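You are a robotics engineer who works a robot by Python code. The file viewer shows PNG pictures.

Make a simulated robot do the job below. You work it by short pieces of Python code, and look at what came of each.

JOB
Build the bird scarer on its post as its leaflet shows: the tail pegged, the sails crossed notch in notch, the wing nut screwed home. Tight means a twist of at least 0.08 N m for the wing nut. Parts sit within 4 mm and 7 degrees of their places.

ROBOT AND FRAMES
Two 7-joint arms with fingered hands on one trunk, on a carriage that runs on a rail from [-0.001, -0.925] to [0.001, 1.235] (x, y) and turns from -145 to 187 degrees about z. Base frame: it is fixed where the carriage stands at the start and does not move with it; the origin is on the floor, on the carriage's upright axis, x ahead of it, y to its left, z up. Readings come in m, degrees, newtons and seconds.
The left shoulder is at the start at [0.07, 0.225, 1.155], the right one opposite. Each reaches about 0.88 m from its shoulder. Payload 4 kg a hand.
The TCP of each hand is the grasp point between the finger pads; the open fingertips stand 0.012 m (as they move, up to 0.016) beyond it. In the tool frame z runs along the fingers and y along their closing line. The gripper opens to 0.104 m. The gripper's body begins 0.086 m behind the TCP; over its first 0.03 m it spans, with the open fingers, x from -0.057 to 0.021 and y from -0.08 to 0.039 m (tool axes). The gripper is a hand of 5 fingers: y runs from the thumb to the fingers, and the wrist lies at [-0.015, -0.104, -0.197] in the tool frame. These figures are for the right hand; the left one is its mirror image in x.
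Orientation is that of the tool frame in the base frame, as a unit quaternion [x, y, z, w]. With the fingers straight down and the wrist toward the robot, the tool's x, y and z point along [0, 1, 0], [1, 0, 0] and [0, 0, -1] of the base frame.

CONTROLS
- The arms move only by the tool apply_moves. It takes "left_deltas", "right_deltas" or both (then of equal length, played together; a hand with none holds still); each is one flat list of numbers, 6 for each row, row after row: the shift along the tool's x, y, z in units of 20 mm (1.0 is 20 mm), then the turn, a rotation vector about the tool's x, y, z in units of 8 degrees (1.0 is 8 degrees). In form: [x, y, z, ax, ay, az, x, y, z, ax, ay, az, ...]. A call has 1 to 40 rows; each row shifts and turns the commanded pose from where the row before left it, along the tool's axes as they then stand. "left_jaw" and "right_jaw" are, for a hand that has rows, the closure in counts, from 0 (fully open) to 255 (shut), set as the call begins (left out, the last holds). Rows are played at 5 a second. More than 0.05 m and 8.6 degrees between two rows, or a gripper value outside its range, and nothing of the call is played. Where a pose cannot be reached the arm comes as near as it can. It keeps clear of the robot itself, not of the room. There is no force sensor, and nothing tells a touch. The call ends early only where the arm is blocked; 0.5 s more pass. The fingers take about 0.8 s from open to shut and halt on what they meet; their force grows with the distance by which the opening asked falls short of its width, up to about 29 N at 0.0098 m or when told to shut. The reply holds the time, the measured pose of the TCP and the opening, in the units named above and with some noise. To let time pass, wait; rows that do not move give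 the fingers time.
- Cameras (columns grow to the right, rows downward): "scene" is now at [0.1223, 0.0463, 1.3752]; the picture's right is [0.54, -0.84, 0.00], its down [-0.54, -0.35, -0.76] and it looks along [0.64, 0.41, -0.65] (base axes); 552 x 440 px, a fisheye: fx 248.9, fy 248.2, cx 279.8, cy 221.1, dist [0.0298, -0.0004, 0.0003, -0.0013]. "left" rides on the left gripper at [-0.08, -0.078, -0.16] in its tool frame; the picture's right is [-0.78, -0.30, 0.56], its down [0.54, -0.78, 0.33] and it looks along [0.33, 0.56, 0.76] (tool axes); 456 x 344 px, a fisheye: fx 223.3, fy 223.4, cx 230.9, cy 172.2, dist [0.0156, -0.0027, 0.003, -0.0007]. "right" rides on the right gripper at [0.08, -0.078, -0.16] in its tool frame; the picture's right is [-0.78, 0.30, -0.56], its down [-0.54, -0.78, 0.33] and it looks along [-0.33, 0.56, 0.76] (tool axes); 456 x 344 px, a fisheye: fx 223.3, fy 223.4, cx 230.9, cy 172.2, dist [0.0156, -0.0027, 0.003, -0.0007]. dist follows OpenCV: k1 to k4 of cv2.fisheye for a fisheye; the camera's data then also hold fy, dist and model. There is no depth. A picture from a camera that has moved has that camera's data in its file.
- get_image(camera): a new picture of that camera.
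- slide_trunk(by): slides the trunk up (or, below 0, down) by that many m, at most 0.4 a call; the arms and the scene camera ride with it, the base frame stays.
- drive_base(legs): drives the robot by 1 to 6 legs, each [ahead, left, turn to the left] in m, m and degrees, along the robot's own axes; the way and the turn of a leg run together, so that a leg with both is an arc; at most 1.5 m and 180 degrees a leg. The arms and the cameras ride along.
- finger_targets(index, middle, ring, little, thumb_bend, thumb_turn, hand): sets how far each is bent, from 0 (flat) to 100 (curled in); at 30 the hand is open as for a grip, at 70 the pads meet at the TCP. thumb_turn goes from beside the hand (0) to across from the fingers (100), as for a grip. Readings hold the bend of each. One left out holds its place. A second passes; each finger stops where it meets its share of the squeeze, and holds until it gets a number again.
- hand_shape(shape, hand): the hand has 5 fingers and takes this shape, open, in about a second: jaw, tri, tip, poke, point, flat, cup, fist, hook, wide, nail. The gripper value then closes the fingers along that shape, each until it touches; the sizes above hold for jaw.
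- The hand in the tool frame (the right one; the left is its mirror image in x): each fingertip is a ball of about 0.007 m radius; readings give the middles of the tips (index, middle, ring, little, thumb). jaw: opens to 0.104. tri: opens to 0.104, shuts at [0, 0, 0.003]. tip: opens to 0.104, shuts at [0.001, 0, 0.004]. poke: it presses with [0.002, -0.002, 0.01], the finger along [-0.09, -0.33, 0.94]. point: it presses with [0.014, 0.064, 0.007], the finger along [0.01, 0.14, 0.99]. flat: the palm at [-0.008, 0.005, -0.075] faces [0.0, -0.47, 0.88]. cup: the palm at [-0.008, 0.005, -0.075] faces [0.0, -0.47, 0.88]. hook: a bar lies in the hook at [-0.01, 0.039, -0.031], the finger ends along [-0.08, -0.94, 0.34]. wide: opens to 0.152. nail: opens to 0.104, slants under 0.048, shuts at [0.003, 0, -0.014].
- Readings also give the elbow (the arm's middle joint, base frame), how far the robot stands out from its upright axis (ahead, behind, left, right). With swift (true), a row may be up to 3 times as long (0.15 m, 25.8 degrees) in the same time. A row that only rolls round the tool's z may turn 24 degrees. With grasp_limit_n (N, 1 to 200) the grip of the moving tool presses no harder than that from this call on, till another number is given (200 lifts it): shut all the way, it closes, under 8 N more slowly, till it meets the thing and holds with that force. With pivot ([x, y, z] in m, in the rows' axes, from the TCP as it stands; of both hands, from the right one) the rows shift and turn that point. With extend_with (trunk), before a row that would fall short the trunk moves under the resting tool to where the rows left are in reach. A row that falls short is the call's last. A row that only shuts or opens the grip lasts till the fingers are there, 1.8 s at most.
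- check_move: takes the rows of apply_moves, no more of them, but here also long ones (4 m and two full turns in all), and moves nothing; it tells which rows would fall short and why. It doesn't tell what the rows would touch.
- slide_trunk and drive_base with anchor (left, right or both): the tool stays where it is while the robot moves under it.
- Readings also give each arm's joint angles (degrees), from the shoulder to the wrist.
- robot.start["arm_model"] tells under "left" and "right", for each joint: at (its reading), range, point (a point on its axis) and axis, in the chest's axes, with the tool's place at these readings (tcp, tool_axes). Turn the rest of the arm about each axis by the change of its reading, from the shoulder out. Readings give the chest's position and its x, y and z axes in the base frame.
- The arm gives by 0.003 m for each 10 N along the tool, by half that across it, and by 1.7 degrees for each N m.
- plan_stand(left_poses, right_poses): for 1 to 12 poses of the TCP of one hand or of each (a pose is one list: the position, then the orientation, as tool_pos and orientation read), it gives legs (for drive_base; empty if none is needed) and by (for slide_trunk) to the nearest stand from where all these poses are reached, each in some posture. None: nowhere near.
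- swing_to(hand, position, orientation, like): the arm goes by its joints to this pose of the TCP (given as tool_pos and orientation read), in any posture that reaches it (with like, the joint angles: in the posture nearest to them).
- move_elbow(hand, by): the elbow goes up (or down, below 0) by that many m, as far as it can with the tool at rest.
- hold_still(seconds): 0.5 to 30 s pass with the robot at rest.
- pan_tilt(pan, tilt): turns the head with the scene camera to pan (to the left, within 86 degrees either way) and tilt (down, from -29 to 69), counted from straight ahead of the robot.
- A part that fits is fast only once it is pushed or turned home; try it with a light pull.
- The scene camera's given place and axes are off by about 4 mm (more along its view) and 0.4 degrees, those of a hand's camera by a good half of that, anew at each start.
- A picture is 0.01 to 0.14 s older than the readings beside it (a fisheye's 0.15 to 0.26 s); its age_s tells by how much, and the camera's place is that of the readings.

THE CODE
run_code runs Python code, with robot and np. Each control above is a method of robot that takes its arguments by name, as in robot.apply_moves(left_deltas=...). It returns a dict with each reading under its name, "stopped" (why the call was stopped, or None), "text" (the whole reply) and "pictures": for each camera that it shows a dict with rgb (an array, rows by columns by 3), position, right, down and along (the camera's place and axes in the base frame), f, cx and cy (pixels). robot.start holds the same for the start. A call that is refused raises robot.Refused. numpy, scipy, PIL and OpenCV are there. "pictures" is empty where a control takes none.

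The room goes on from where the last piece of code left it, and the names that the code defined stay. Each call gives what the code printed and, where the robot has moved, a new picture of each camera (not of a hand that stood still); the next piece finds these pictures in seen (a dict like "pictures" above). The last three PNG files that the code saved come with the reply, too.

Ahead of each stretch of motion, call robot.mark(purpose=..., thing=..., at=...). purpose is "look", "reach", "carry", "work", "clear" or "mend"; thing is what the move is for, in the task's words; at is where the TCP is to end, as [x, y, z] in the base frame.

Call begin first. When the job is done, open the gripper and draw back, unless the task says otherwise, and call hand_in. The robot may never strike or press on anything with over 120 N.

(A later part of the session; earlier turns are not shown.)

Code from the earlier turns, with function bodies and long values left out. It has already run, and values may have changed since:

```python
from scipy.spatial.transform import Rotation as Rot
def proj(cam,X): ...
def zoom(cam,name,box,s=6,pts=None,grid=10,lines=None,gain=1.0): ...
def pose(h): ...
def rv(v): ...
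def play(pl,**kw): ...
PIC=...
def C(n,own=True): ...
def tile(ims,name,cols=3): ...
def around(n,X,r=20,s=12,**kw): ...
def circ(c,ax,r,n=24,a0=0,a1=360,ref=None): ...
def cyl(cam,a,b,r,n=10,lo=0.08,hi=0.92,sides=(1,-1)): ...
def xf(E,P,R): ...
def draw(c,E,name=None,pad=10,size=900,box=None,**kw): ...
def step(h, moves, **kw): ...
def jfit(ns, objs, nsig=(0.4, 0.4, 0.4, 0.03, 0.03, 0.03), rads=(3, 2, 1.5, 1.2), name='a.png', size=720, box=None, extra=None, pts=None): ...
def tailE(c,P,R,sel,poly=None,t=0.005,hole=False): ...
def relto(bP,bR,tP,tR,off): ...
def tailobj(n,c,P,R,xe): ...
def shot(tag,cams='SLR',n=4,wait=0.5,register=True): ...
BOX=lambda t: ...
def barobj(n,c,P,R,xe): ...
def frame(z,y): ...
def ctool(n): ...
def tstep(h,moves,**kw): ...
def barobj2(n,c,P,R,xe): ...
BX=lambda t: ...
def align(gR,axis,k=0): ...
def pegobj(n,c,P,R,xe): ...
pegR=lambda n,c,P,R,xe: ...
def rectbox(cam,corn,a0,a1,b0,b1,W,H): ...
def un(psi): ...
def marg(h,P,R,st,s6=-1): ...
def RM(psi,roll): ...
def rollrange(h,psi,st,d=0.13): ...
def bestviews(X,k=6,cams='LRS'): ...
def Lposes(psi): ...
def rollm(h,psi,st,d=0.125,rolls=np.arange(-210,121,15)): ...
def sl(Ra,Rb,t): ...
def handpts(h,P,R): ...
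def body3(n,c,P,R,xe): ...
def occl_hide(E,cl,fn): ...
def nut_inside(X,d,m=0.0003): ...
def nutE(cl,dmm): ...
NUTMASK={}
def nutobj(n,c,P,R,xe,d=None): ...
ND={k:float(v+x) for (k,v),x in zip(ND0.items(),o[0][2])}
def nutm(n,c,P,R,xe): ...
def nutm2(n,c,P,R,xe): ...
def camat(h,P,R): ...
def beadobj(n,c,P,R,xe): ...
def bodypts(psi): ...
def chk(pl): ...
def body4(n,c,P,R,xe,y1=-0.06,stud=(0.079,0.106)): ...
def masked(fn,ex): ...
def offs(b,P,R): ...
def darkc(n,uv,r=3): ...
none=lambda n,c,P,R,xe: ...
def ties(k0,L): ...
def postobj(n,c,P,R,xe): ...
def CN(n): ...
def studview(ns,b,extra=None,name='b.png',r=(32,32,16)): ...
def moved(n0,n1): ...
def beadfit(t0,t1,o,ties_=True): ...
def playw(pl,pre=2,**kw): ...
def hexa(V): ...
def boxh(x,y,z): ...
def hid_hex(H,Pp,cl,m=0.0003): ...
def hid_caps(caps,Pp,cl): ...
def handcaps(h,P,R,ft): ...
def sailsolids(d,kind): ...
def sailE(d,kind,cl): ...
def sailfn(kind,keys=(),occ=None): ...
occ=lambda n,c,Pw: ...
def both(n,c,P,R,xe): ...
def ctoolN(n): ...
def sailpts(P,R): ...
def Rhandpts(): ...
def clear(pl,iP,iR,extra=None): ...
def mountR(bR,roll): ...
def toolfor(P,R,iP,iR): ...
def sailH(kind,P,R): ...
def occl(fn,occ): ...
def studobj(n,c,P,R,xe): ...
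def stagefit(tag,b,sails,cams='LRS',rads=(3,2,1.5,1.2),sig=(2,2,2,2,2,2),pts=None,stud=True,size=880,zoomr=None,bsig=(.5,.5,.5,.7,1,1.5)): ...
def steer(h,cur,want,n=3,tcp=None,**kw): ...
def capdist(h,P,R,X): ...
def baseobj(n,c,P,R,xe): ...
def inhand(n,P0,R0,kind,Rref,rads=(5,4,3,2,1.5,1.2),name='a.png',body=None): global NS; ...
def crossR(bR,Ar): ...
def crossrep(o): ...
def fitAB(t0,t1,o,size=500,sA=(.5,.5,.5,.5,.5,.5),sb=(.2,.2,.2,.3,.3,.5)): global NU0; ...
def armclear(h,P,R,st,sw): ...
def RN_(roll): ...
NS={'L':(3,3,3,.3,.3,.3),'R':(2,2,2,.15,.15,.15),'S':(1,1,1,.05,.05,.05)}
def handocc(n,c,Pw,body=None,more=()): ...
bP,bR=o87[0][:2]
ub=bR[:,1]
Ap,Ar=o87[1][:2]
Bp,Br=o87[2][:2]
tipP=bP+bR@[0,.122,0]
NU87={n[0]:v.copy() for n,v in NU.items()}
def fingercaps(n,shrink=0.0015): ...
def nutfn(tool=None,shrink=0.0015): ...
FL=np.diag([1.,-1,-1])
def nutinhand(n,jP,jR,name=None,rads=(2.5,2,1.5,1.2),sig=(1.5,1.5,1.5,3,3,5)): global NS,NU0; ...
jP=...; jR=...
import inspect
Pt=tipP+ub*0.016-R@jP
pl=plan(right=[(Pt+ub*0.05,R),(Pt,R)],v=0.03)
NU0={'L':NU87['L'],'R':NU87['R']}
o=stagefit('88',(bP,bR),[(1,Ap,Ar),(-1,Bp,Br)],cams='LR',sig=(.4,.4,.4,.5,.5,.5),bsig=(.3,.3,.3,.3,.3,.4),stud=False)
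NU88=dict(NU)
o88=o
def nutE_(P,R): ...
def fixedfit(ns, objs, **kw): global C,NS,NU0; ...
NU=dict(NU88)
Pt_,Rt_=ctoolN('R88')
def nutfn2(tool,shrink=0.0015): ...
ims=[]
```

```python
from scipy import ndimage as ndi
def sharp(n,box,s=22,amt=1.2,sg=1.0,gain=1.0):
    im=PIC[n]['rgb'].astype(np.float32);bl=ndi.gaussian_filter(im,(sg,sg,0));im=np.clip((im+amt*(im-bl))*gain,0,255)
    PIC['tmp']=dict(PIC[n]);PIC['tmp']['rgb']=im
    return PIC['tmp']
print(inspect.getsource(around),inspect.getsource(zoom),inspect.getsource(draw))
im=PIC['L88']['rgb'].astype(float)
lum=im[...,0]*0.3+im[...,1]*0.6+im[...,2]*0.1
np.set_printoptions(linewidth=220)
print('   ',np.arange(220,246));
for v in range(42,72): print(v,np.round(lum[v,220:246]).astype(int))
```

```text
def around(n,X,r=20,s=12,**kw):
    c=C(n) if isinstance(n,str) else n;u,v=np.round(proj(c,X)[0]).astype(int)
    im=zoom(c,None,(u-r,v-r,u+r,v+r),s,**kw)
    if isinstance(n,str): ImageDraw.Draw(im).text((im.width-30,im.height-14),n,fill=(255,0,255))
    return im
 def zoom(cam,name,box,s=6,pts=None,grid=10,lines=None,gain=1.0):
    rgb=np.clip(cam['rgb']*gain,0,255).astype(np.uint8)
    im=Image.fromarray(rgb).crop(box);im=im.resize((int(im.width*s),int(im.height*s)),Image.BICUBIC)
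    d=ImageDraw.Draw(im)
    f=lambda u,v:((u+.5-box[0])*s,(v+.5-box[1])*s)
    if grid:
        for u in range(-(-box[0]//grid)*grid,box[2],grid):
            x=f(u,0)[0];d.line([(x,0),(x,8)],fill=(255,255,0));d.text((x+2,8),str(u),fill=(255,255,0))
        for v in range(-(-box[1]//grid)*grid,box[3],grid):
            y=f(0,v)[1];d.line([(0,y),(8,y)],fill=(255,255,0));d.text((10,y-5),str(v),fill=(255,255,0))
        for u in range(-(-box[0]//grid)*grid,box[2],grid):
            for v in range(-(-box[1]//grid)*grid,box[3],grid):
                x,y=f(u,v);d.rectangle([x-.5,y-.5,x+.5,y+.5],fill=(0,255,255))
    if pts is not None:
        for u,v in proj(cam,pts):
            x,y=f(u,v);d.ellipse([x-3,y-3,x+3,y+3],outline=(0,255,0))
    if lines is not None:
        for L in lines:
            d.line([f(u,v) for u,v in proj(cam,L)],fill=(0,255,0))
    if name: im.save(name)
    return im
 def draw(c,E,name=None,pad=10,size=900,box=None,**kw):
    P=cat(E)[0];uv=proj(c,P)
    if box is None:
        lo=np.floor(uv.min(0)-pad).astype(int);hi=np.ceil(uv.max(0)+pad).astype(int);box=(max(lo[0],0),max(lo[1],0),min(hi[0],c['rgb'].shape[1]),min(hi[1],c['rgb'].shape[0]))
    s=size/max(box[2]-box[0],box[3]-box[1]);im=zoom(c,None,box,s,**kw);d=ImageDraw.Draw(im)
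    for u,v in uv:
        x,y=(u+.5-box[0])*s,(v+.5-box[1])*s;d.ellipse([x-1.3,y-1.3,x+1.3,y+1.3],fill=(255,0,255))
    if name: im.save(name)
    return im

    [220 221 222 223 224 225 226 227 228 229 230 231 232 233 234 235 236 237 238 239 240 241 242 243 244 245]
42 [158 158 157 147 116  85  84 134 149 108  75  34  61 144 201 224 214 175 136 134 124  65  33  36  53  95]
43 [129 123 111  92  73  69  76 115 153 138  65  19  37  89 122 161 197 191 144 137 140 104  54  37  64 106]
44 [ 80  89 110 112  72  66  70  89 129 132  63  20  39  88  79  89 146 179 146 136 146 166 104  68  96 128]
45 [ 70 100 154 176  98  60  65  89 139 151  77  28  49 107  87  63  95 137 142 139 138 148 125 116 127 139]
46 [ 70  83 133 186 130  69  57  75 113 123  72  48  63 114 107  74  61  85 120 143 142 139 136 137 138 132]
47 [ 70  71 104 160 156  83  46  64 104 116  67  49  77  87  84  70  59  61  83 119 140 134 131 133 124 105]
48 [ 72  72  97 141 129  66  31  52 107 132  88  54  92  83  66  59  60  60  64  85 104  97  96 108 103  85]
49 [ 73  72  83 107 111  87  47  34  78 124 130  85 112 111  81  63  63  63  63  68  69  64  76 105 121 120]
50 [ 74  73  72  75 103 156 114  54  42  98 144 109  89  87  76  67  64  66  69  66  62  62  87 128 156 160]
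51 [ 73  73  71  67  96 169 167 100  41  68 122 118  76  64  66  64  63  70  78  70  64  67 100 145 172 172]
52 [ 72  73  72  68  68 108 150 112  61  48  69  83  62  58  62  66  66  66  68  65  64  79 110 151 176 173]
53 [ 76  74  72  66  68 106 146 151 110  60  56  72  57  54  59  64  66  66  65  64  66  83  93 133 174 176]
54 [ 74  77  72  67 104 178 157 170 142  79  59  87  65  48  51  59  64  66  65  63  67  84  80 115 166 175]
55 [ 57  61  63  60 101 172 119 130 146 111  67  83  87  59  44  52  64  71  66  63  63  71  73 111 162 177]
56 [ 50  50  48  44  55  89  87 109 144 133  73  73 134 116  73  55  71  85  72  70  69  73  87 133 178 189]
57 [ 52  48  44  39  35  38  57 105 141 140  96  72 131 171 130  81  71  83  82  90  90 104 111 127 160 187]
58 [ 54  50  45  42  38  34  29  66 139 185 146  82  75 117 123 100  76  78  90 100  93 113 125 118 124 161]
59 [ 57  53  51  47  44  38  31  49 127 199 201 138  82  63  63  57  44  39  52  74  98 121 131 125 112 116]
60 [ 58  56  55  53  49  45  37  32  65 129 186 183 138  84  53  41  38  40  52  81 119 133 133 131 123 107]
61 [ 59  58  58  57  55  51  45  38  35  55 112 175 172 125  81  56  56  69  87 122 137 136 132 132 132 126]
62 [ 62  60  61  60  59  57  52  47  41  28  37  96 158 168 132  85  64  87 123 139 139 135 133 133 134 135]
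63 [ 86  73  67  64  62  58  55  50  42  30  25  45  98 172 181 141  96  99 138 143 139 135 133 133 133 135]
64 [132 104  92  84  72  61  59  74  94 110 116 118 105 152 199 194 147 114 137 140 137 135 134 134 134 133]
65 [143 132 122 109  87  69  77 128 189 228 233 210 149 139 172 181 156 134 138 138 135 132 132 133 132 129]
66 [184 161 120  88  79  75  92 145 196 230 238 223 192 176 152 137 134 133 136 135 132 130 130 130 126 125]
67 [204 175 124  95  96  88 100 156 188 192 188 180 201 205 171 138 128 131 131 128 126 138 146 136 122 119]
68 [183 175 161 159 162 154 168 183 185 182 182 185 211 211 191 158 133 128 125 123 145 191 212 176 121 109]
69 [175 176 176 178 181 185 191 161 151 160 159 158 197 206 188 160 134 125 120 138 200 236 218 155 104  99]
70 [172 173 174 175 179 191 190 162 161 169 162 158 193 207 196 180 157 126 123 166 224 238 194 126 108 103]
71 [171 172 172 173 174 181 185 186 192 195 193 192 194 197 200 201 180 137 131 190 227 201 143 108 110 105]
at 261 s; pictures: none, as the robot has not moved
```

```python
w1,z0,z1=ND['w1']*1e-3,ND['wz0']*1e-3,ND['wz1']*1e-3
R0=Rt_@rv(np.array((3,0,6.)))@FL;P0=Pt_+Rt_@np.array([0.4,-4,13.8])*1e-3
for s in (1,-1): print(s,proj(CN('L88'),P0+np.array([[s*w1,0,z1],[s*w1,0,z0]])@R0.T).round(1).tolist(),proj(CN('R88'),P0+np.array([[s*w1,0,z1],[s*w1,0,z0]])@R0.T).round(1).tolist())
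im=PIC['R88']['rgb'].astype(float);lum=im[...,0]*0.3+im[...,1]*0.6+im[...,2]*0.1
print('   ',np.arange(196,232));
for v in range(194,229): print(v,np.round(lum[v,196:232]).astype(int))
```

```text
1 [[222.6, 44.3], [228.5, 50.5]] [[209.5, 198.2], [201.9, 202.5]]
-1 [[228.8, 57.4], [235.2, 64.0]] [[245.9, 224.9], [236.9, 227.7]]
    [196 197 198 199 200 201 202 203 204 205 206 207 208 209 210 211 212 213 214 215 216 217 218 219 220 221 222 223 224 225 226 227 228 229 230 231]
194 [156 156 155 160 171 183 188 184 161 136 121 116 114 114 114 113 114 115 109 101  94  96  98 103 114 139 171 181 168 149 146 166 188 202 217 236]
195 [158 157 158 165 175 184 187 176 149 125 118 116 112 113 114 114 115 112 103  90  86  90  96 104 116 132 150 156 142 122 113 119 129 137 161 202]
196 [158 157 160 169 178 184 181 164 137 120 115 113 110 112 115 117 117 110  95  82  78  83  95 116 131 134 126 126 122 112 105 102  98  94 109 151]
197 [158 159 164 172 179 181 172 151 127 114 109 109 114 119 120 122 121 110  91  77  73  78  96 124 142 134 109  99 100 100  99  98  95  88  85 108]
198 [159 161 168 175 179 172 156 134 114 105 107 124 145 145 131 126 123 113  96  81  76  81  96 119 131 122  99  86  86  90  91  94  92  86  82  93]
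199 [159 163 170 175 174 159 131 111 104 111 133 163 184 169 138 124 123 118 108  95  89  97 101 103 105  98  87  81  81  81  83  85  85  85  90 105]
200 [162 166 171 174 166 140 109 104 122 147 170 190 194 165 131 119 121 122 117 108 104 111 106  91  77  72  71  75  76  77  77  78  80  87 103 120]
201 [164 168 172 170 154 128 116 133 157 174 176 170 162 142 124 118 120 122 118 112 110 110 102  84  66  58  60  66  71  72  74  77  86 101 117 126]
202 [165 169 172 169 153 137 144 161 166 163 152 138 131 127 123 122 123 121 116 110 106 103  95  80  66  57  55  58  61  63  67  81  99 117 125 123]
203 [164 166 170 168 159 152 157 159 149 136 128 123 122 124 125 125 124 122 116 108 101  97  92  83  73  63  56  54  54  57  67  90 113 126 125 112]
204 [161 163 164 159 152 147 143 137 127 121 119 120 122 124 123 123 123 121 117 108 100  96  92  86  79  71  59  53  55  62  80 106 124 130 120  99]
205 [155 157 151 137 124 118 118 119 118 119 119 120 120 121 120 119 119 117 115 109 104  99  92  84  79  71  61  55  58  71  94 120 132 127 109  85]
206 [146 149 133 114 100  96  99 106 113 118 119 118 119 119 119 117 115 115 114 112 110 106  97  86  76  66  58  55  58  70  95 120 126 114  93  74]
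207 [136 137 119 100  93  90  91  96 103 110 114 116 117 118 116 114 113 114 114 114 113 111 104  94  78  62  55  54  57  64  82 101 108  96  79  71]
208 [125 123 106  95  92  90  88  90  93  98 102 108 113 115 113 110 110 112 114 114 113 111 105  95  78  61  56  57  58  60  69  81  85  80  73  73]
209 [117 109  97  91  91  90  88  87  88  87  87  89  97 105 108 107 108 111 112 113 108 100  94  84  70  62  60  61  65  72  77  76  74  73  73  79]
210 [110 101  91  87  87  90  89  88  87  83  74  66  71  85  96 103 105 107 108 104  94  79  68  65  67  69  72  77  86  95  97  86  75  72  78  86]
211 [106 100  90  82  80  85  89  89  88  83  70  54  48  60  77  91  97  96  93  89  81  65  57  67  84  95  99 105 110 112 105  89  76  76  85  99]
212 [105 103  94  84  79  80  86  88  87  83  72  54  43  45  60  76  83  84  83  84  81  68  63  83 109 123 123 119 114 106  93  77  70  78  96 119]
213 [108 104  97  89  83  81  84  83  83  85  76  57  44  42  53  67  76  83  91  98  99  86  74  90 118 130 124 109  96  83  70  61  63  79 109 139]
214 [110 106  98  92  89  85  83  80  82  87  82  63  48  45  55  73  87  99 110 123 129 117  90  83 100 108  98  82  69  58  50  49  58  77 114 145]
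215 [109 105  98  92  89  87  84  82  85  92  91  72  54  48  60  84 108 126 144 161 173 164 130  91  76  74  67  56  49  45  44  48  54  69 101 128]
216 [105 101  94  89  87  86  83  82  87  98 103  87  63  52  66 102 139 162 183 202 215 209 177 124  77  59  52  47  46  45  47  49  54  58  72  88]
217 [102  97  91  86  85  84  80  79  85 104 120 107  77  56  71 119 170 199 216 228 231 220 190 138  84  59  55  52  52  52  51  52  58  62  66  73]
218 [100  95  89  86  86  85  79  77  83 110 138 132  94  59  66 123 185 218 229 228 214 186 156 116  77  66  73  78  77  69  58  62  79  93  98 100]
219 [ 96  91  85  84  88  88  83  78  81 112 151 156 116  65  55 109 175 210 215 200 173 132 104  83  73  96 130 146 142 118  83  79 105 120 122 117]
220 [ 91  85  81  85  94  99  96  88  80  99 147 171 142  89  53  81 137 173 176 155 127  99  82  79 103 151 196 215 208 172 118  99 118 124 116 106]
221 [ 85  82  86 100 117 127 129 118  92  81 126 174 171 128  76  61  95 128 136 128 114 101  98 115 155 204 235 245 236 200 145 116 118 117 109 104]
222 [ 89  96 115 140 160 173 179 164 123  80 106 163 184 160 110  77  97 123 132 130 123 117 127 161 203 235 249 251 244 218 174 133 119 117 115 112]
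223 [103 128 155 180 197 208 216 202 153  90  81 130 169 171 137 105 121 140 143 140 133 135 160 199 232 249 252 251 250 234 198 147 118 113 112 107]
224 [115 148 176 193 204 215 227 218 171 104  73  96 137 158 148 132 142 152 151 146 143 154 189 223 242 248 250 251 250 241 211 157 119 108 102  96]
225 [113 146 169 181 188 200 214 214 181 132 103  93 106 127 141 150 159 160 157 152 155 176 211 233 236 234 242 249 249 240 210 157 121 109 102  96]
226 [103 128 146 154 162 174 188 194 183 161 140 111  89  94 125 158 169 167 163 159 170 200 223 221 204 198 219 240 244 229 194 151 126 116 110 104]
227 [ 95 106 116 121 130 142 152 159 162 157 144 112  80  75 117 163 175 172 168 165 181 216 223 191 148 145 188 223 230 209 172 145 132 126 119 113]
228 [ 93  94  95  95 100 107 112 114 116 116 110  90  72  72 116 166 181 178 172 172 191 221 219 171 111 116 173 212 211 185 157 145 141 135 128 123]
at 261 s; pictures: none, as the robot has not moved
```

```python
pts=[('L88',0,[w1,0,z1],(222.5,44.0)),('L88',0,[-w1,0,z1],(228.9,58.4)),('L88',0,[-w1,0,z0],(235.2,64.9)),('R88',0,[w1,0,z1],(209.2,198.4)),('R88',0,[w1,0,z0],(200.8,203.5))]
ims=[]
for p_ in (pts,pts[:4]):
    on=fixedfit(['L88','R88'],[(P0,R0,(1.5,1.5,1.5,5,5,5),nutfn2((Pt_,Rt_)))],rads=(1.5,1.2,1.2),name=None,pts=p_)
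    offs(o88[0],*on[0][:2]);print('in tool',np.round(Rt_.T@(on[0][0]-Pt_)*1000,1),np.round(Rot.from_matrix(Rt_.T@on[0][1]@FL).as_rotvec(degrees=True),1))
    for n,box in (('L88',(215,38,251,74)),('R88',(195,188,247,238))):
        ims.append(draw(CN(n),nutfn2((Pt_,Rt_))(n,CN(n),on[0][0],on[0][1],[]),size=800,box=box))
tile(ims,'a.png',2)
```

```text
L88 78 / 99 med 0.31;  R88 57 / 76 med 0.46;[('L88', [-0.1, 0.5]), ('L88', [0.2, -0.3]), ('L88', [-0.3, 0.1]), ('R88', [0.2, 0.1]), ('R88', [0.3, -0.3])]
 nuis {'L88': [0.0, 0.0, 0.0, -0.0, 0.0, 0.0], 'R88': [-0.0, -0.0, -0.0, -0.0, 0.0, -0.0]}
 pose [0.5611 0.5493 1.0361] [  94.67    6.   -145.25] []
part in body frame mm [ -1.25 141.51  -1.54] axis lean deg (x,z) [ 1.46 -6.38]
in tool [ 1.  -5.3 14.2] [6.4 1.6 6.1]
  L88 77 / 99 med 0.3;  R88 60 / 76 med 0.46;[('L88', [-0.1, 0.4]), ('L88', [0.0, -0.2]), ('L88', [-0.1, -0.1]), ('R88', [0.4, -0.0])]
 nuis {'L88': [0.0, 0.0, 0.0, -0.0, 0.0, 0.0], 'R88': [-0.0, -0.0, -0.0, -0.0, 0.0, 0.0]}
 pose [0.5611 0.5494 1.0354] [  92.47    6.4  -145.31] []
part in body frame mm [ -1.15 141.51  -2.16] axis lean deg (x,z) [ 1.37 -4.19]
in tool [ 0.9 -4.7 14.2] [4.2 1.6 6.5]
at 261 s; pictures: a.png
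```

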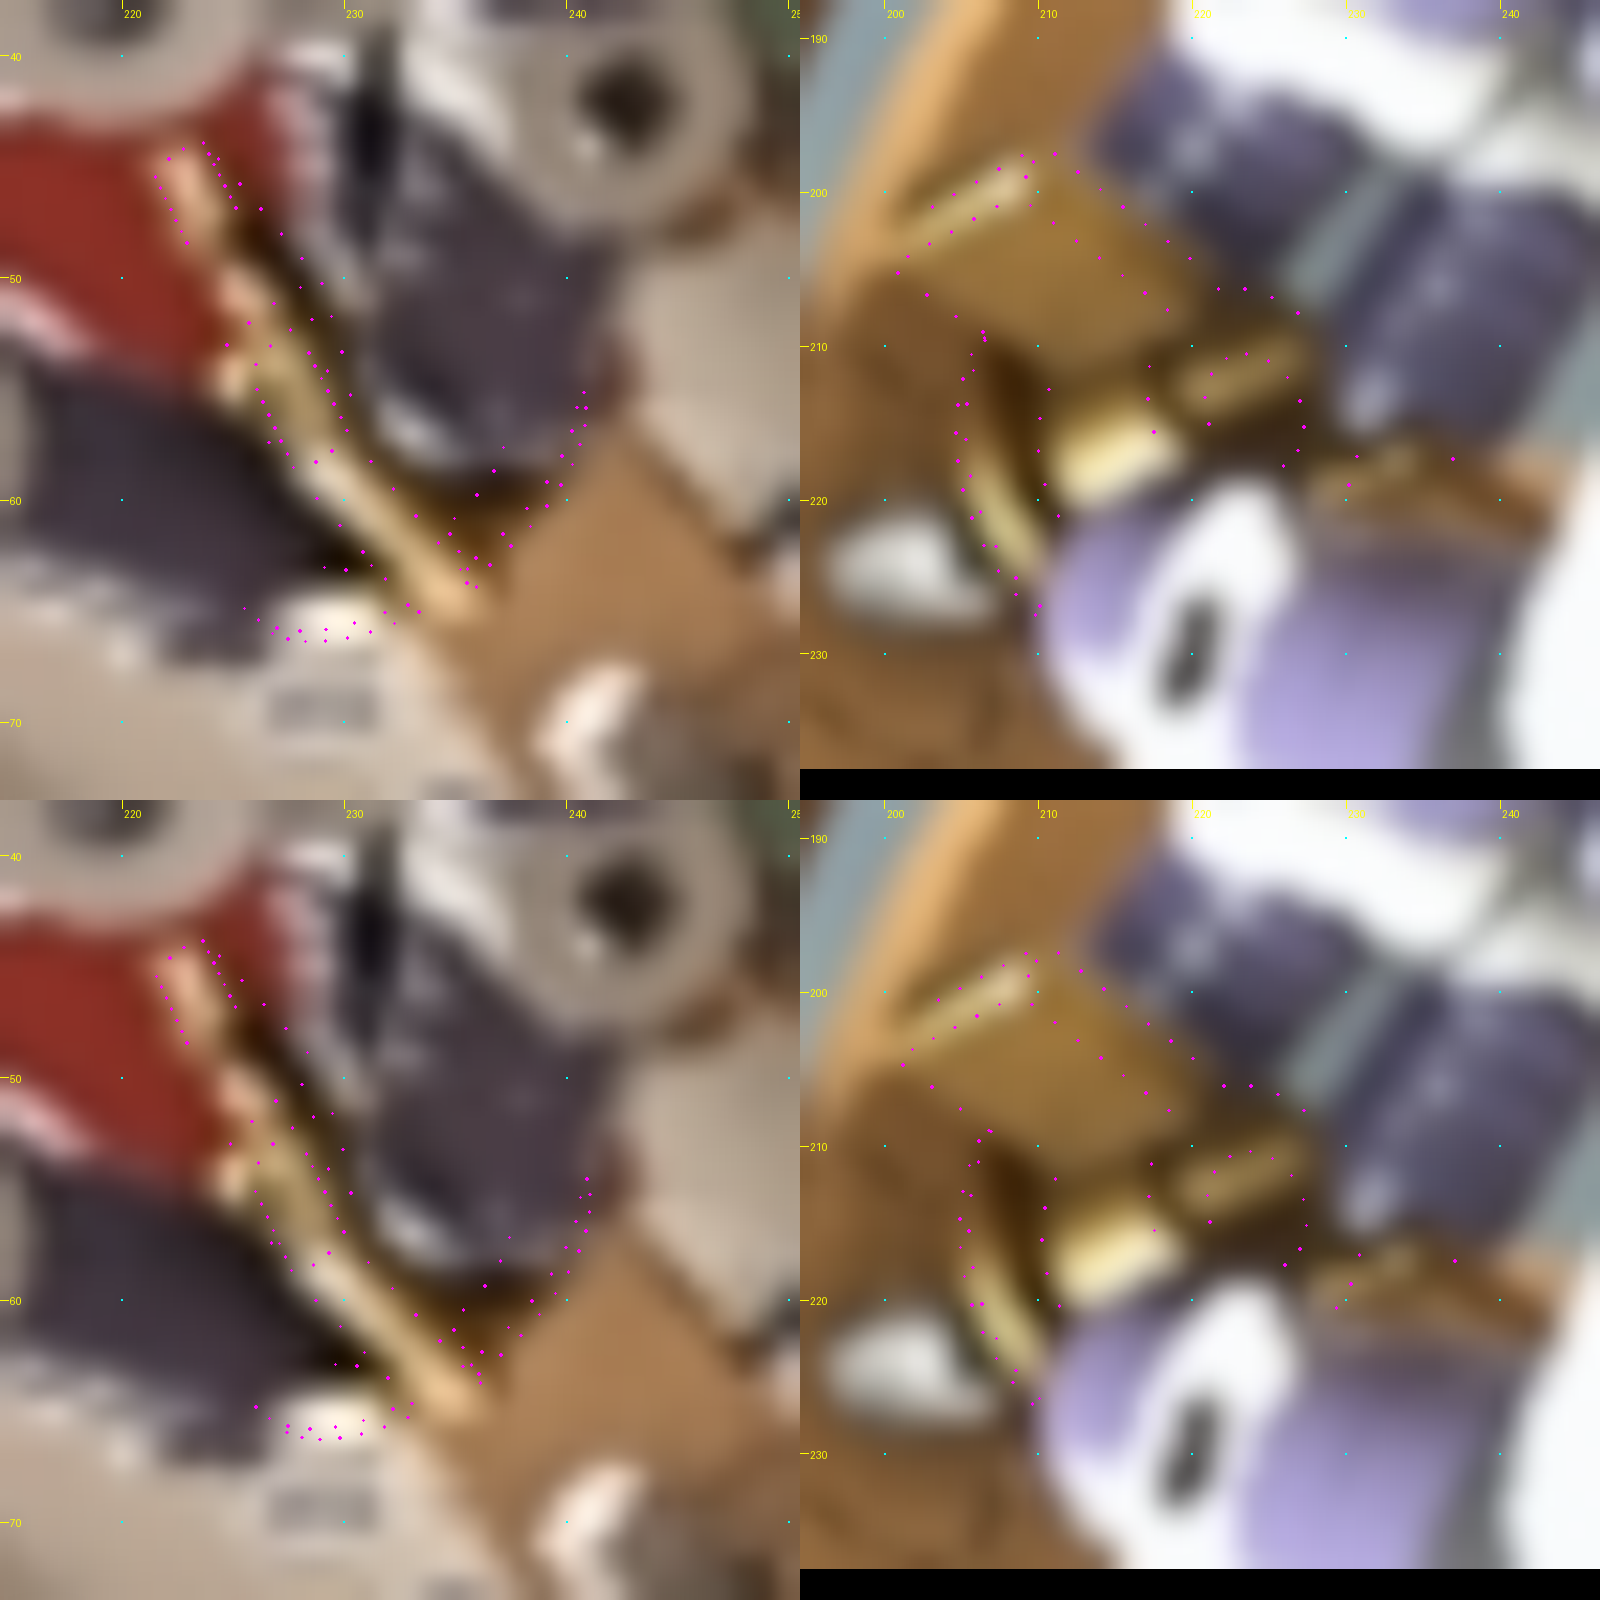

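```python
nutP,nutR=on[0][:2];b88=o88[0][:2]
def studfn(y0=.1105,y1=.1205,face=True):
    def g(n,c,P,R,xe):
        cl=dict(position=R.T@(c['position']-P));r=xe[0]*1e-3
        if n[0]=='R': return xf(cyl(cl,[0,.1095,0],[0,.1165,0],r,6,0,1),P,R)
        return xf(cyl(cl,[0,y0,0],[0,y1,0],r,6,0,1)+[circ([0,.122,0],[0,1,0],r,12)],P,R)
    return g
os_=fixedfit(['L88','R88'],[(b88[0],b88[1],(1,1,1,.01,.01,.01),studfn(),[3.],[.5])],rads=(1.5,1.2,1.2),name='a.png',box={'L88':(232,60,256,84),'R88':(190,212,214,236)})
print(b88[1].T@(os_[0][0]-b88[0])*1000)
```

```text
L88 23 / 24 med 0.19;  R88 12 / 12 med 0.25;
 nuis {'L88': [-0.0, 0.0, -0.0, 0.0, -0.0, -0.0], 'R88': [0.0, 0.0, 0.0, -0.0, -0.0, 0.0]}
 pose [0.6452 0.4358 1.0336] [ 1.71 -1.48 35.85] [3.]
[0.3899 0.271  0.1983]
at 261 s; pictures: a.png
```

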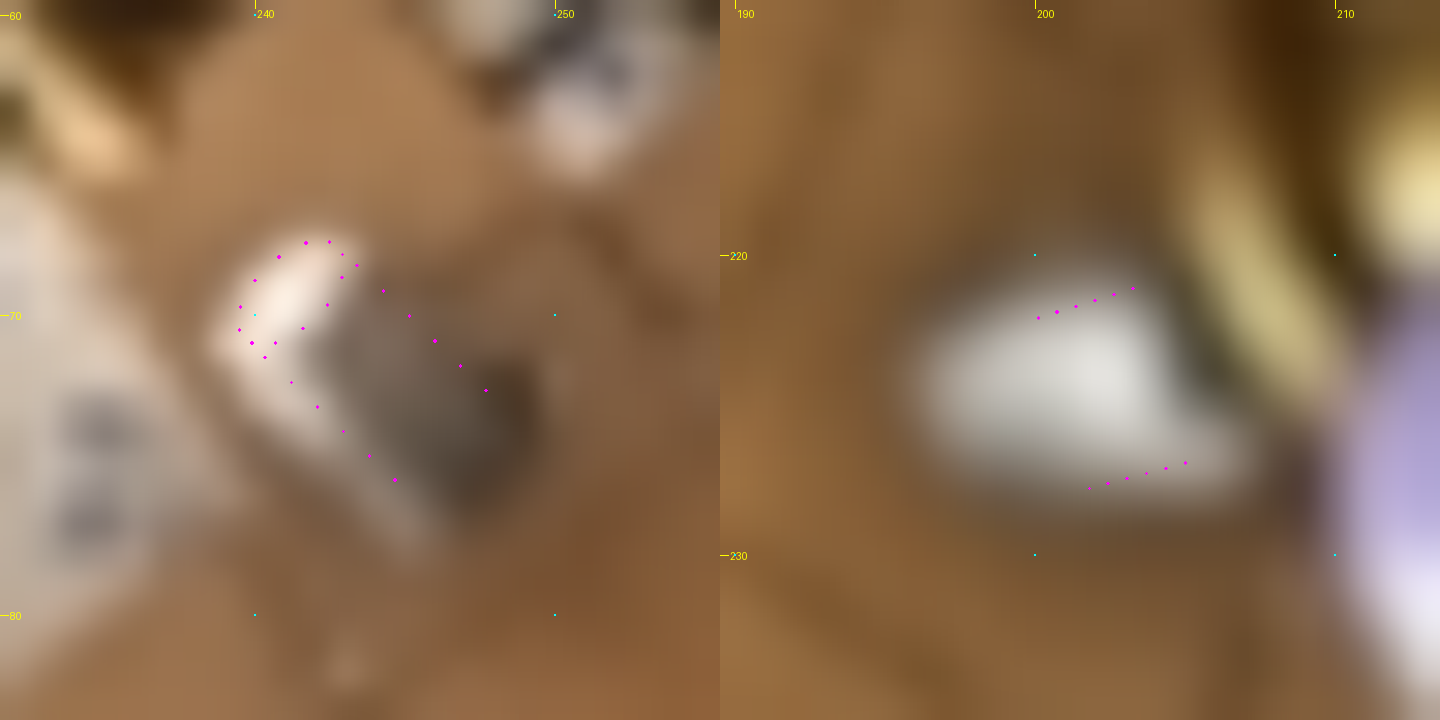

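```python
def align(R,a):
    v=np.cross(R[:,2],a);s=np.linalg.norm(v)
    return rv(v/s*np.degrees(np.arcsin(s)))@R
want=(b88[0]+b88[1]@[0.0004,0.1255,0.0005],align(nutR,b88[1][:,1]))
jP,jR=Rt_.T@(nutP-Pt_),Rt_.T@nutR
robot.mark(purpose='carry',thing='wing nut',at=(pose('right')[0]+want[0]-nutP).tolist())
r=steer('right',(nutP,nutR),want,n=4,tcp=Pt_)
shot('89','LR')
NU0={'L':NU88['L88'],'R':NU88['R88']}
o=stagefit('89',b88,[(1,*o88[1][:2]),(-1,*o88[2][:2])],cams='LR',sig=(.3,.3,.3,.4,.4,.4),bsig=(.3,.3,.3,.3,.3,.4),stud=False)
o89=o;NU89=dict(NU);Pt_,Rt_=ctoolN('R89');NUTMASK.clear()
offs(o[0],Pt_+Rt_@jP,Rt_@jR)
studview(['L89','R89'],o[0],extra=lambda n,c:nutfn2((Pt_,Rt_))(n,c,Pt_+Rt_@jP,Rt_@jR,[]),r=(24,32))
tile([around('L89',tipP+ub*0.005,r=22,s=18),around('R89',tipP+ub*0.005,r=30,s=13)],'a.png',2)
```

```text
shift [ 10.2 -12.1   3.3] turn [3.4 2.4 1.5]
right moved mm [ 10.5 -11.3   2.6] at [0.5646 0.549  1.0377] w 0.0067 t 262.2
L89 31 [-0.59 -0.7  -0.45 -0.02 -0.03  0.01] [0.93 0.93 0.98 0.05 0.05 0.05]
R89 192 [ 1.11 -0.1  -0.63  0.03 -0.07 -0.12] [0.44 0.48 0.63 0.02 0.03 0.02]
  L89 293 / 310 med 0.3;  R89 294 / 301 med 0.22;
 nuis {'L89': [-1.2, -2.2, 1.7, -0.1, -0.1, 0.2], 'R89': [-1.2, 0.6, 3.3, -0.1, -0.1, -0.1]}
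 pose [0.645  0.4354 1.0335] [ 1.7  -1.43 35.7 ] []
 pose [0.5849 0.5191 1.0358] [-90.42  -1.97  34.88] []
 pose [0.5841 0.5196 1.0363] [  53.92  -86.38 -109.01] []
 pose [0.6454 0.4354 0.824 ] [ 0.   -0.02 -0.  ] [-0.4]
sail 0 centre in body mm [  0.13 102.99  -0.69] normal lean x,z [ 0.83 -2.14] long axis deg 0.56 world 1.97
sail 1 centre in body mm [ -0.28 103.91  -0.24] normal lean x,z [0.79 0.41] long axis deg 91.53 world 86.38
part in body frame mm [ -0.12 125.37   0.61] axis lean deg (x,z) [-0.23  0.13]
at 263 s; pictures: scene, right, b.png, a.png
```

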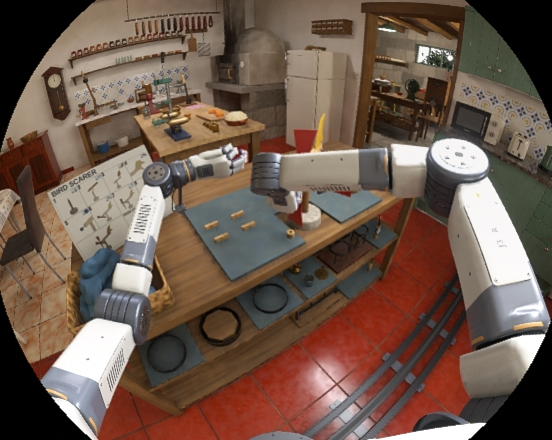

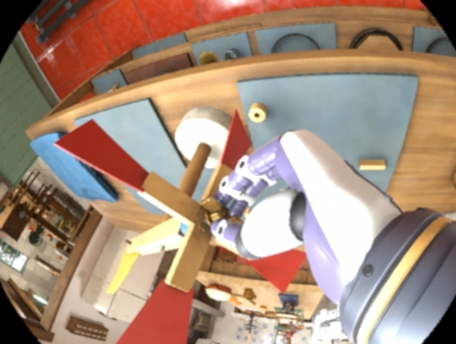

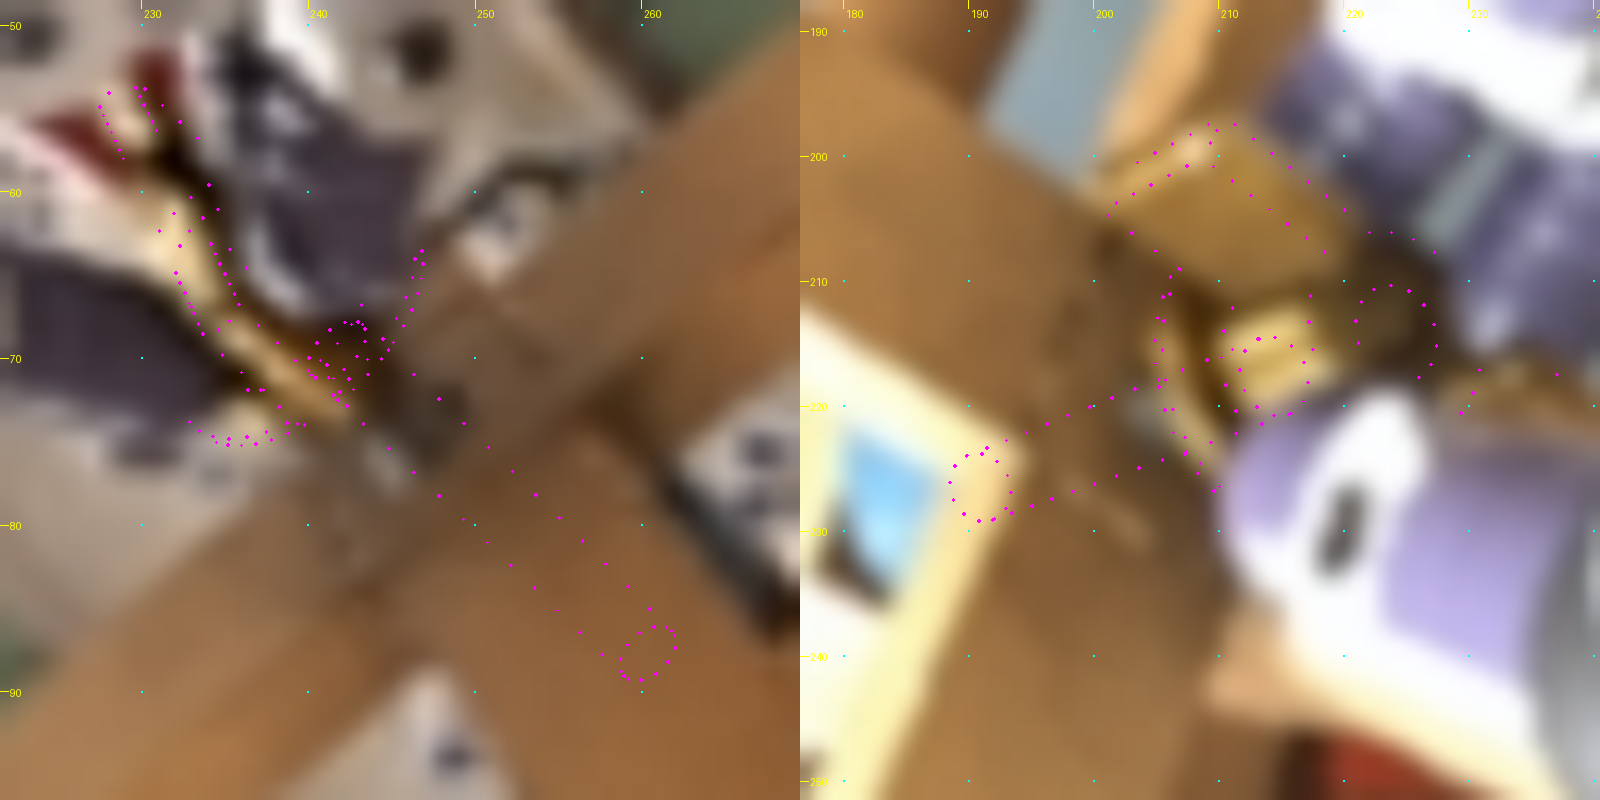

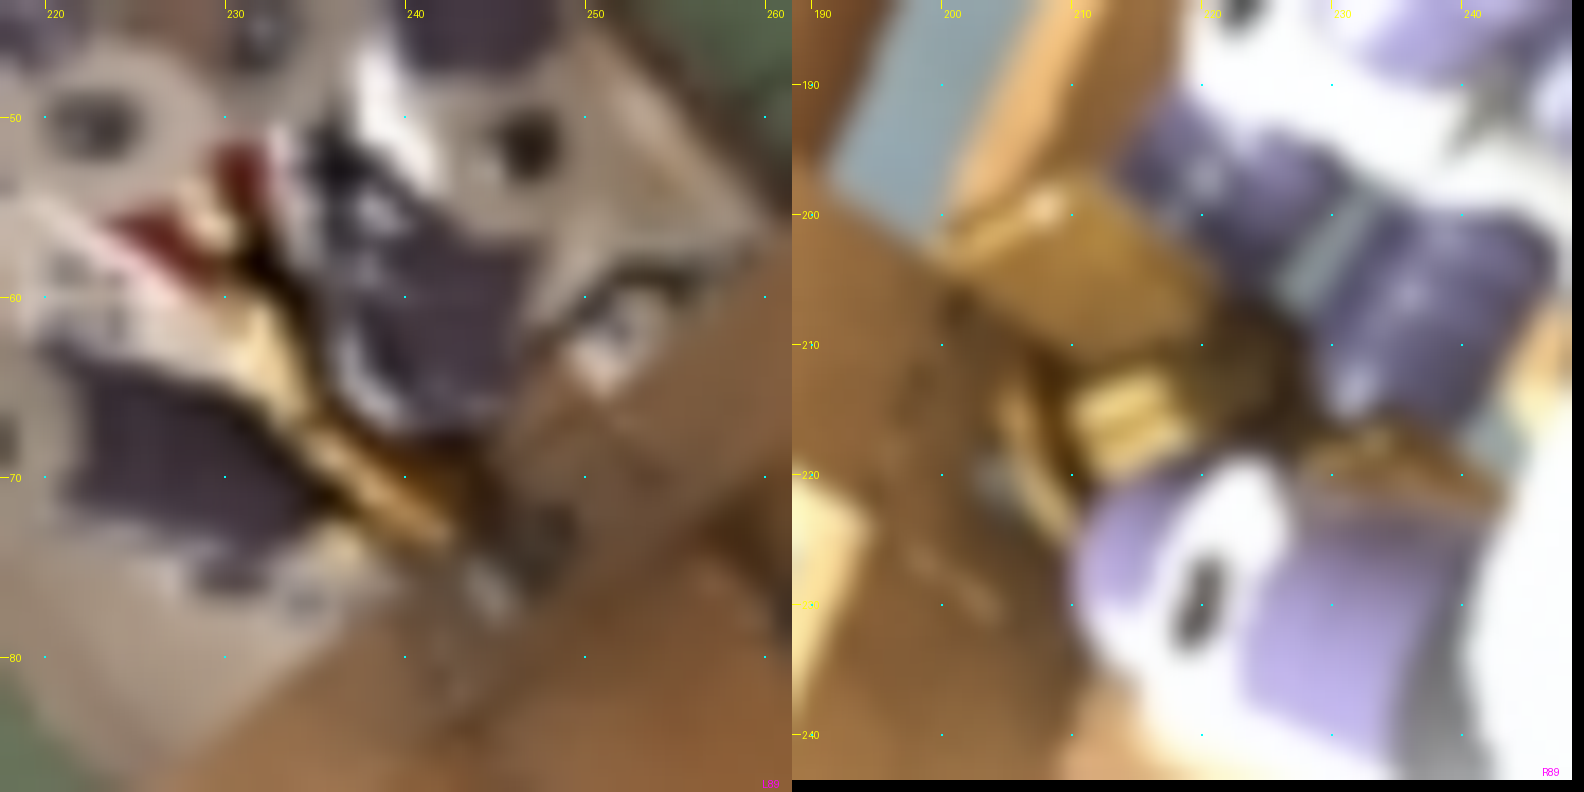

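```python
b89=o89[0][:2];ax=b89[1][:,1]
robot.mark(purpose='carry',thing='wing nut',at=(pose('right')[0]-ax*0.005).tolist())
r=step('right',[(-ax*5+b89[1][:,0]*0.4,(0,0,0),3)])
def look(tag,prev,sig=(1,1,1,1,1,1),bsig=(1,1,1,.7,.7,1),cams='LR',doshot=True):
    global NU0,Pt_,Rt_
    if doshot: shot(tag,cams)
    NU0={k[0]:v for k,v in NU.items()}
    o=stagefit(tag,prev[0][:2],[(1,*prev[1][:2]),(-1,*prev[2][:2])],cams=cams,sig=sig,bsig=bsig,stud=False)
    Pt_,Rt_=ctoolN('R'+tag);NUTMASK.clear();offs(o[0],Pt_+Rt_@jP,Rt_@jR)
    print('body moved (in its frame) tip mm',np.round(prev[0][1].T@(o[0][0]+o[0][1]@[0,.122,0]-prev[0][0]-prev[0][1]@[0,.122,0])*1000,2))
    return o
def flow(n0,n1,box):
    import cv2
    a,b=[PIC[n]['rgb'].astype(np.float32)[box[1]:box[3],box[0]:box[2]] for n in (n0,n1)]
    f=lambda im:im[...,0]-im[...,1]*0.5-im[...,2]*0.5
    W=np.eye(2,3,dtype=np.float32)
    try: cc,W=cv2.findTransformECC(f(a),f(b),W,cv2.MOTION_TRANSLATION,(3,100,1e-6),None,1)
    except Exception as e: return None
    return np.round(W[:,2],2)
o90=look('90',o89);NU90=dict(NU)
for nm,box in (('lower blade',(285,0,340,50)),('near blade',(255,110,320,180)),('bg',(150,0,200,15)),('bg2',(330,100,400,170))): print(nm,flow('L89','L90',box))
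studview(['L90','R90'],o90[0],extra=lambda n,c:nutfn2((Pt_,Rt_))(n,c,Pt_+Rt_@jP,Rt_@jR,[]),r=(24,32))
tile([around('L90',tipP+ub*0.005,r=22,s=18),around('R90',tipP+ub*0.005,r=30,s=13)],'a.png',2)
```

```text
right moved mm [ 4.1 -5.3  1.5] at [0.5686 0.5441 1.0391] w 0.0068 t 263.8
L90 42 [ 0.07 -1.15 -0.27 -0.   -0.02 -0.02] [0.98 0.89 0.99 0.05 0.05 0.04]
R90 179 [-0.07 -2.56 -0.91  0.08 -0.   -0.14] [0.55 0.5  0.63 0.02 0.03 0.02]
  L90 285 / 301 med 0.31;  R90 276 / 295 med 0.21;
 nuis {'L90': [-1.4, -2.5, 1.3, 0.0, 0.1, 0.3], 'R90': [-1.2, -1.5, 1.6, -0.1, -0.1, -0.1]}
 pose [0.6447 0.4355 1.0339] [ 1.61 -1.29 35.42] []
 pose [0.5848 0.5185 1.036 ] [-89.74  -2.33  35.11] []
 pose [0.584  0.5196 1.0363] [  59.5   -86.2  -115.36] []
 pose [0.6453 0.4354 0.824 ] [-0.01 -0.01  0.  ] [-0.4]
sail 0 centre in body mm [ -0.61 102.41  -0.76] normal lean x,z [ 0.3  -1.36] long axis deg 1.05 world 2.33
sail 1 centre in body mm [ -0.61 103.79  -0.48] normal lean x,z [1.27 0.29] long axis deg 92.03 world 86.2
part in body frame mm [ -0.22 120.05   1.23] axis lean deg (x,z) [-0.6   0.22]
body moved (in its frame) tip mm [0.41 0.2  0.21]
lower blade [0.13 0.52]
near blade [-0.24  0.53]
bg None
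bg2 [-0.01  0.02]
at 264 s; pictures: scene, right, b.png, a.png
```

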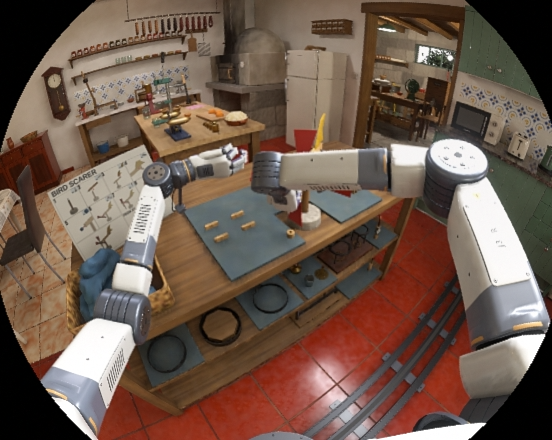

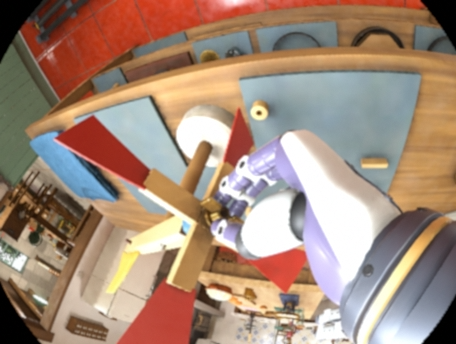

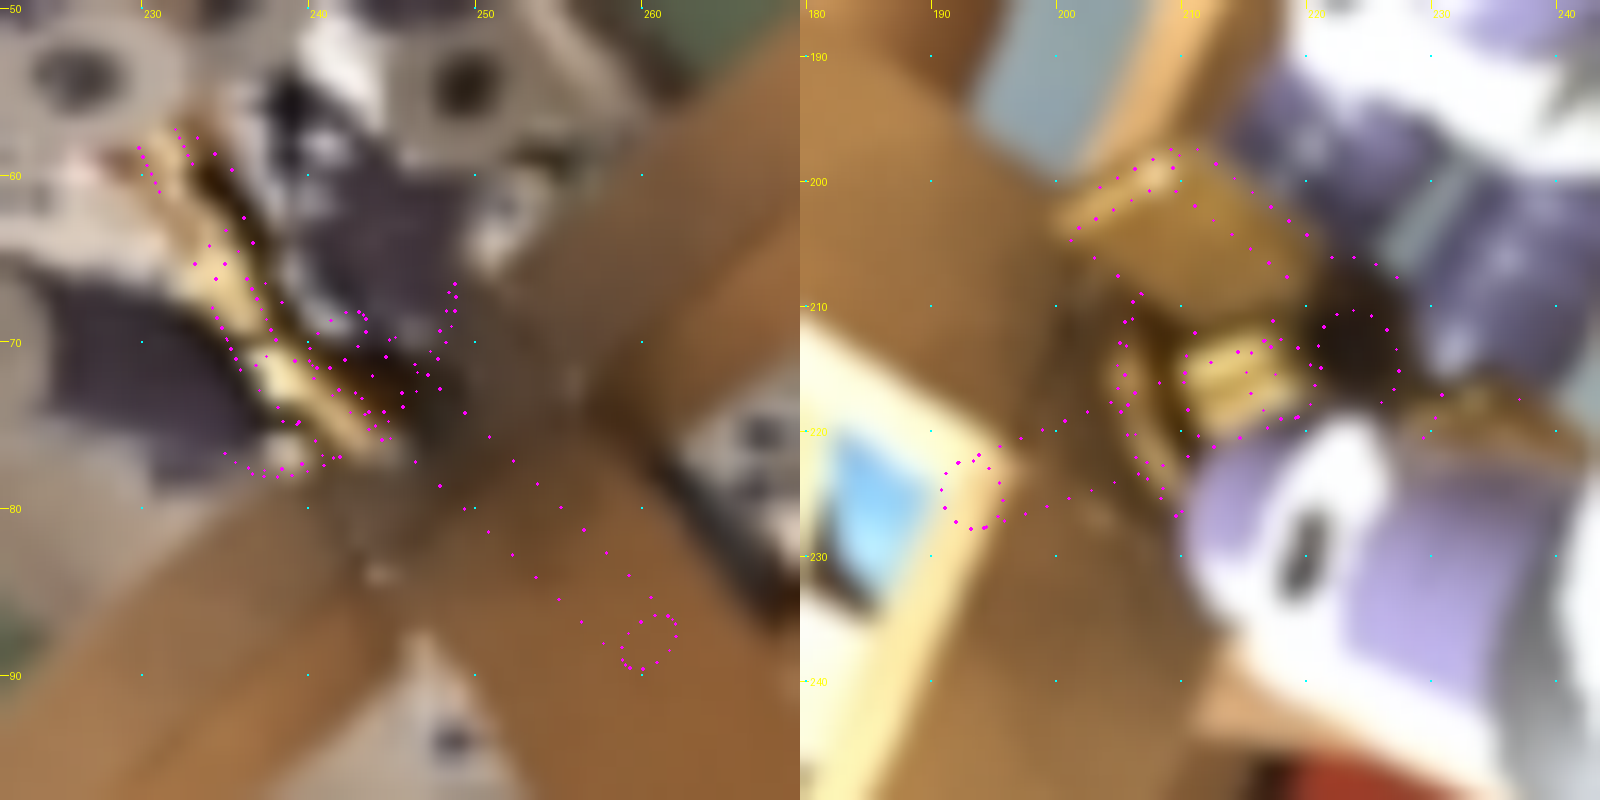

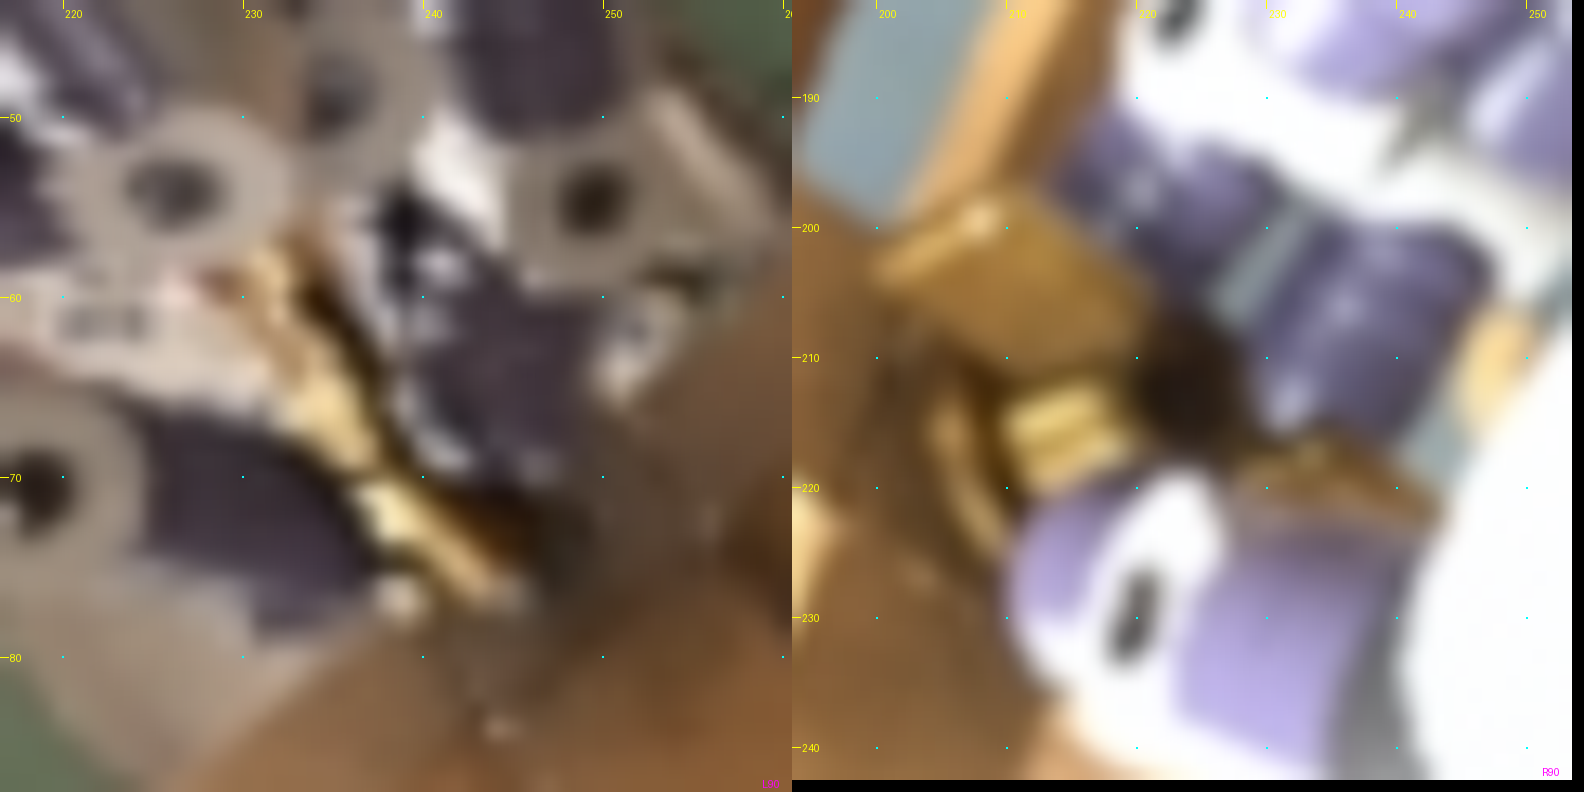

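```python
b=o90[0][:2];ax=b[1][:,1]
robot.mark(purpose='work',thing='wing nut',at=(pose('right')[0]-ax*0.003).tolist())
r=step('right',[(-ax*3-b[1][:,2]*0.6,(0,0,0),2)])
o91=look('91',o90);NU91=dict(NU)
def flows(t0,t1):
    print([(nm,flow('L'+t0,'L'+t1,box)) for nm,box in (('lower blade',(285,0,340,50)),('near blade',(255,110,320,180)),('post',(295,60,345,105)),('bg2',(330,100,400,170)))])
flows('90','91')
def nutviews(tag,o):
    studview(['L'+tag,'R'+tag],o[0],extra=lambda n,c:nutfn2((Pt_,Rt_))(n,c,Pt_+Rt_@jP,Rt_@jR,[]),r=(24,32))
    tile([around('L'+tag,tipP+ub*0.002,r=24,s=17),around('R'+tag,tipP+ub*0.002,r=32,s=13)],'a.png',2)
nutviews('91',o91)
```

```text
right moved mm [ 1.  -1.5 -0.1] at [0.5696 0.5428 1.0391] w 0.0068 t 264.9
L91 34 [ 0.42 -0.83 -0.1  -0.02 -0.02  0.01] [0.96 0.9  0.99 0.05 0.05 0.05]
R91 200 [-0.4  -1.11 -1.01  0.03 -0.09 -0.16] [0.47 0.53 0.65 0.02 0.03 0.03]
  L91 273 / 288 med 0.35;  R91 273 / 290 med 0.2;
 nuis {'L91': [-0.3, -2.1, 1.4, 0.0, -0.1, 0.2], 'R91': [-1.0, -1.8, 2.7, -0.1, 0.0, -0.1]}
 pose [0.6443 0.4356 1.0343] [ 1.52 -1.12 35.53] []
 pose [0.5848 0.5184 1.0359] [-89.78  -2.34  35.1 ] []
 pose [0.5843 0.5193 1.0367] [  55.64  -86.31 -111.66] []
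 pose [0.6452 0.4353 0.824 ] [-0. -0.  0.] [-0.4]
sail 0 centre in body mm [ -0.31 101.95  -1.09] normal lean x,z [ 0.42 -1.31] long axis deg 1.23 world 2.34
sail 1 centre in body mm [ -0.13 102.98  -0.32] normal lean x,z [1.54 0.53] long axis deg 91.98 world 86.31
part in body frame mm [  0.47 116.23   1.4 ] axis lean deg (x,z) [-0.38  0.29]
body moved (in its frame) tip mm [-0.43  0.38  0.24]
[('lower blade', array([ 0.06, -0.19], dtype=float32)), ('near blade', array([ 0.07, -0.27], dtype=float32)), ('post', array([0.01, 0.  ], dtype=float32)), ('bg2', array([ 0.01, -0.02], dtype=float32))]
at 265 s; pictures: scene, b.png, a.png
```

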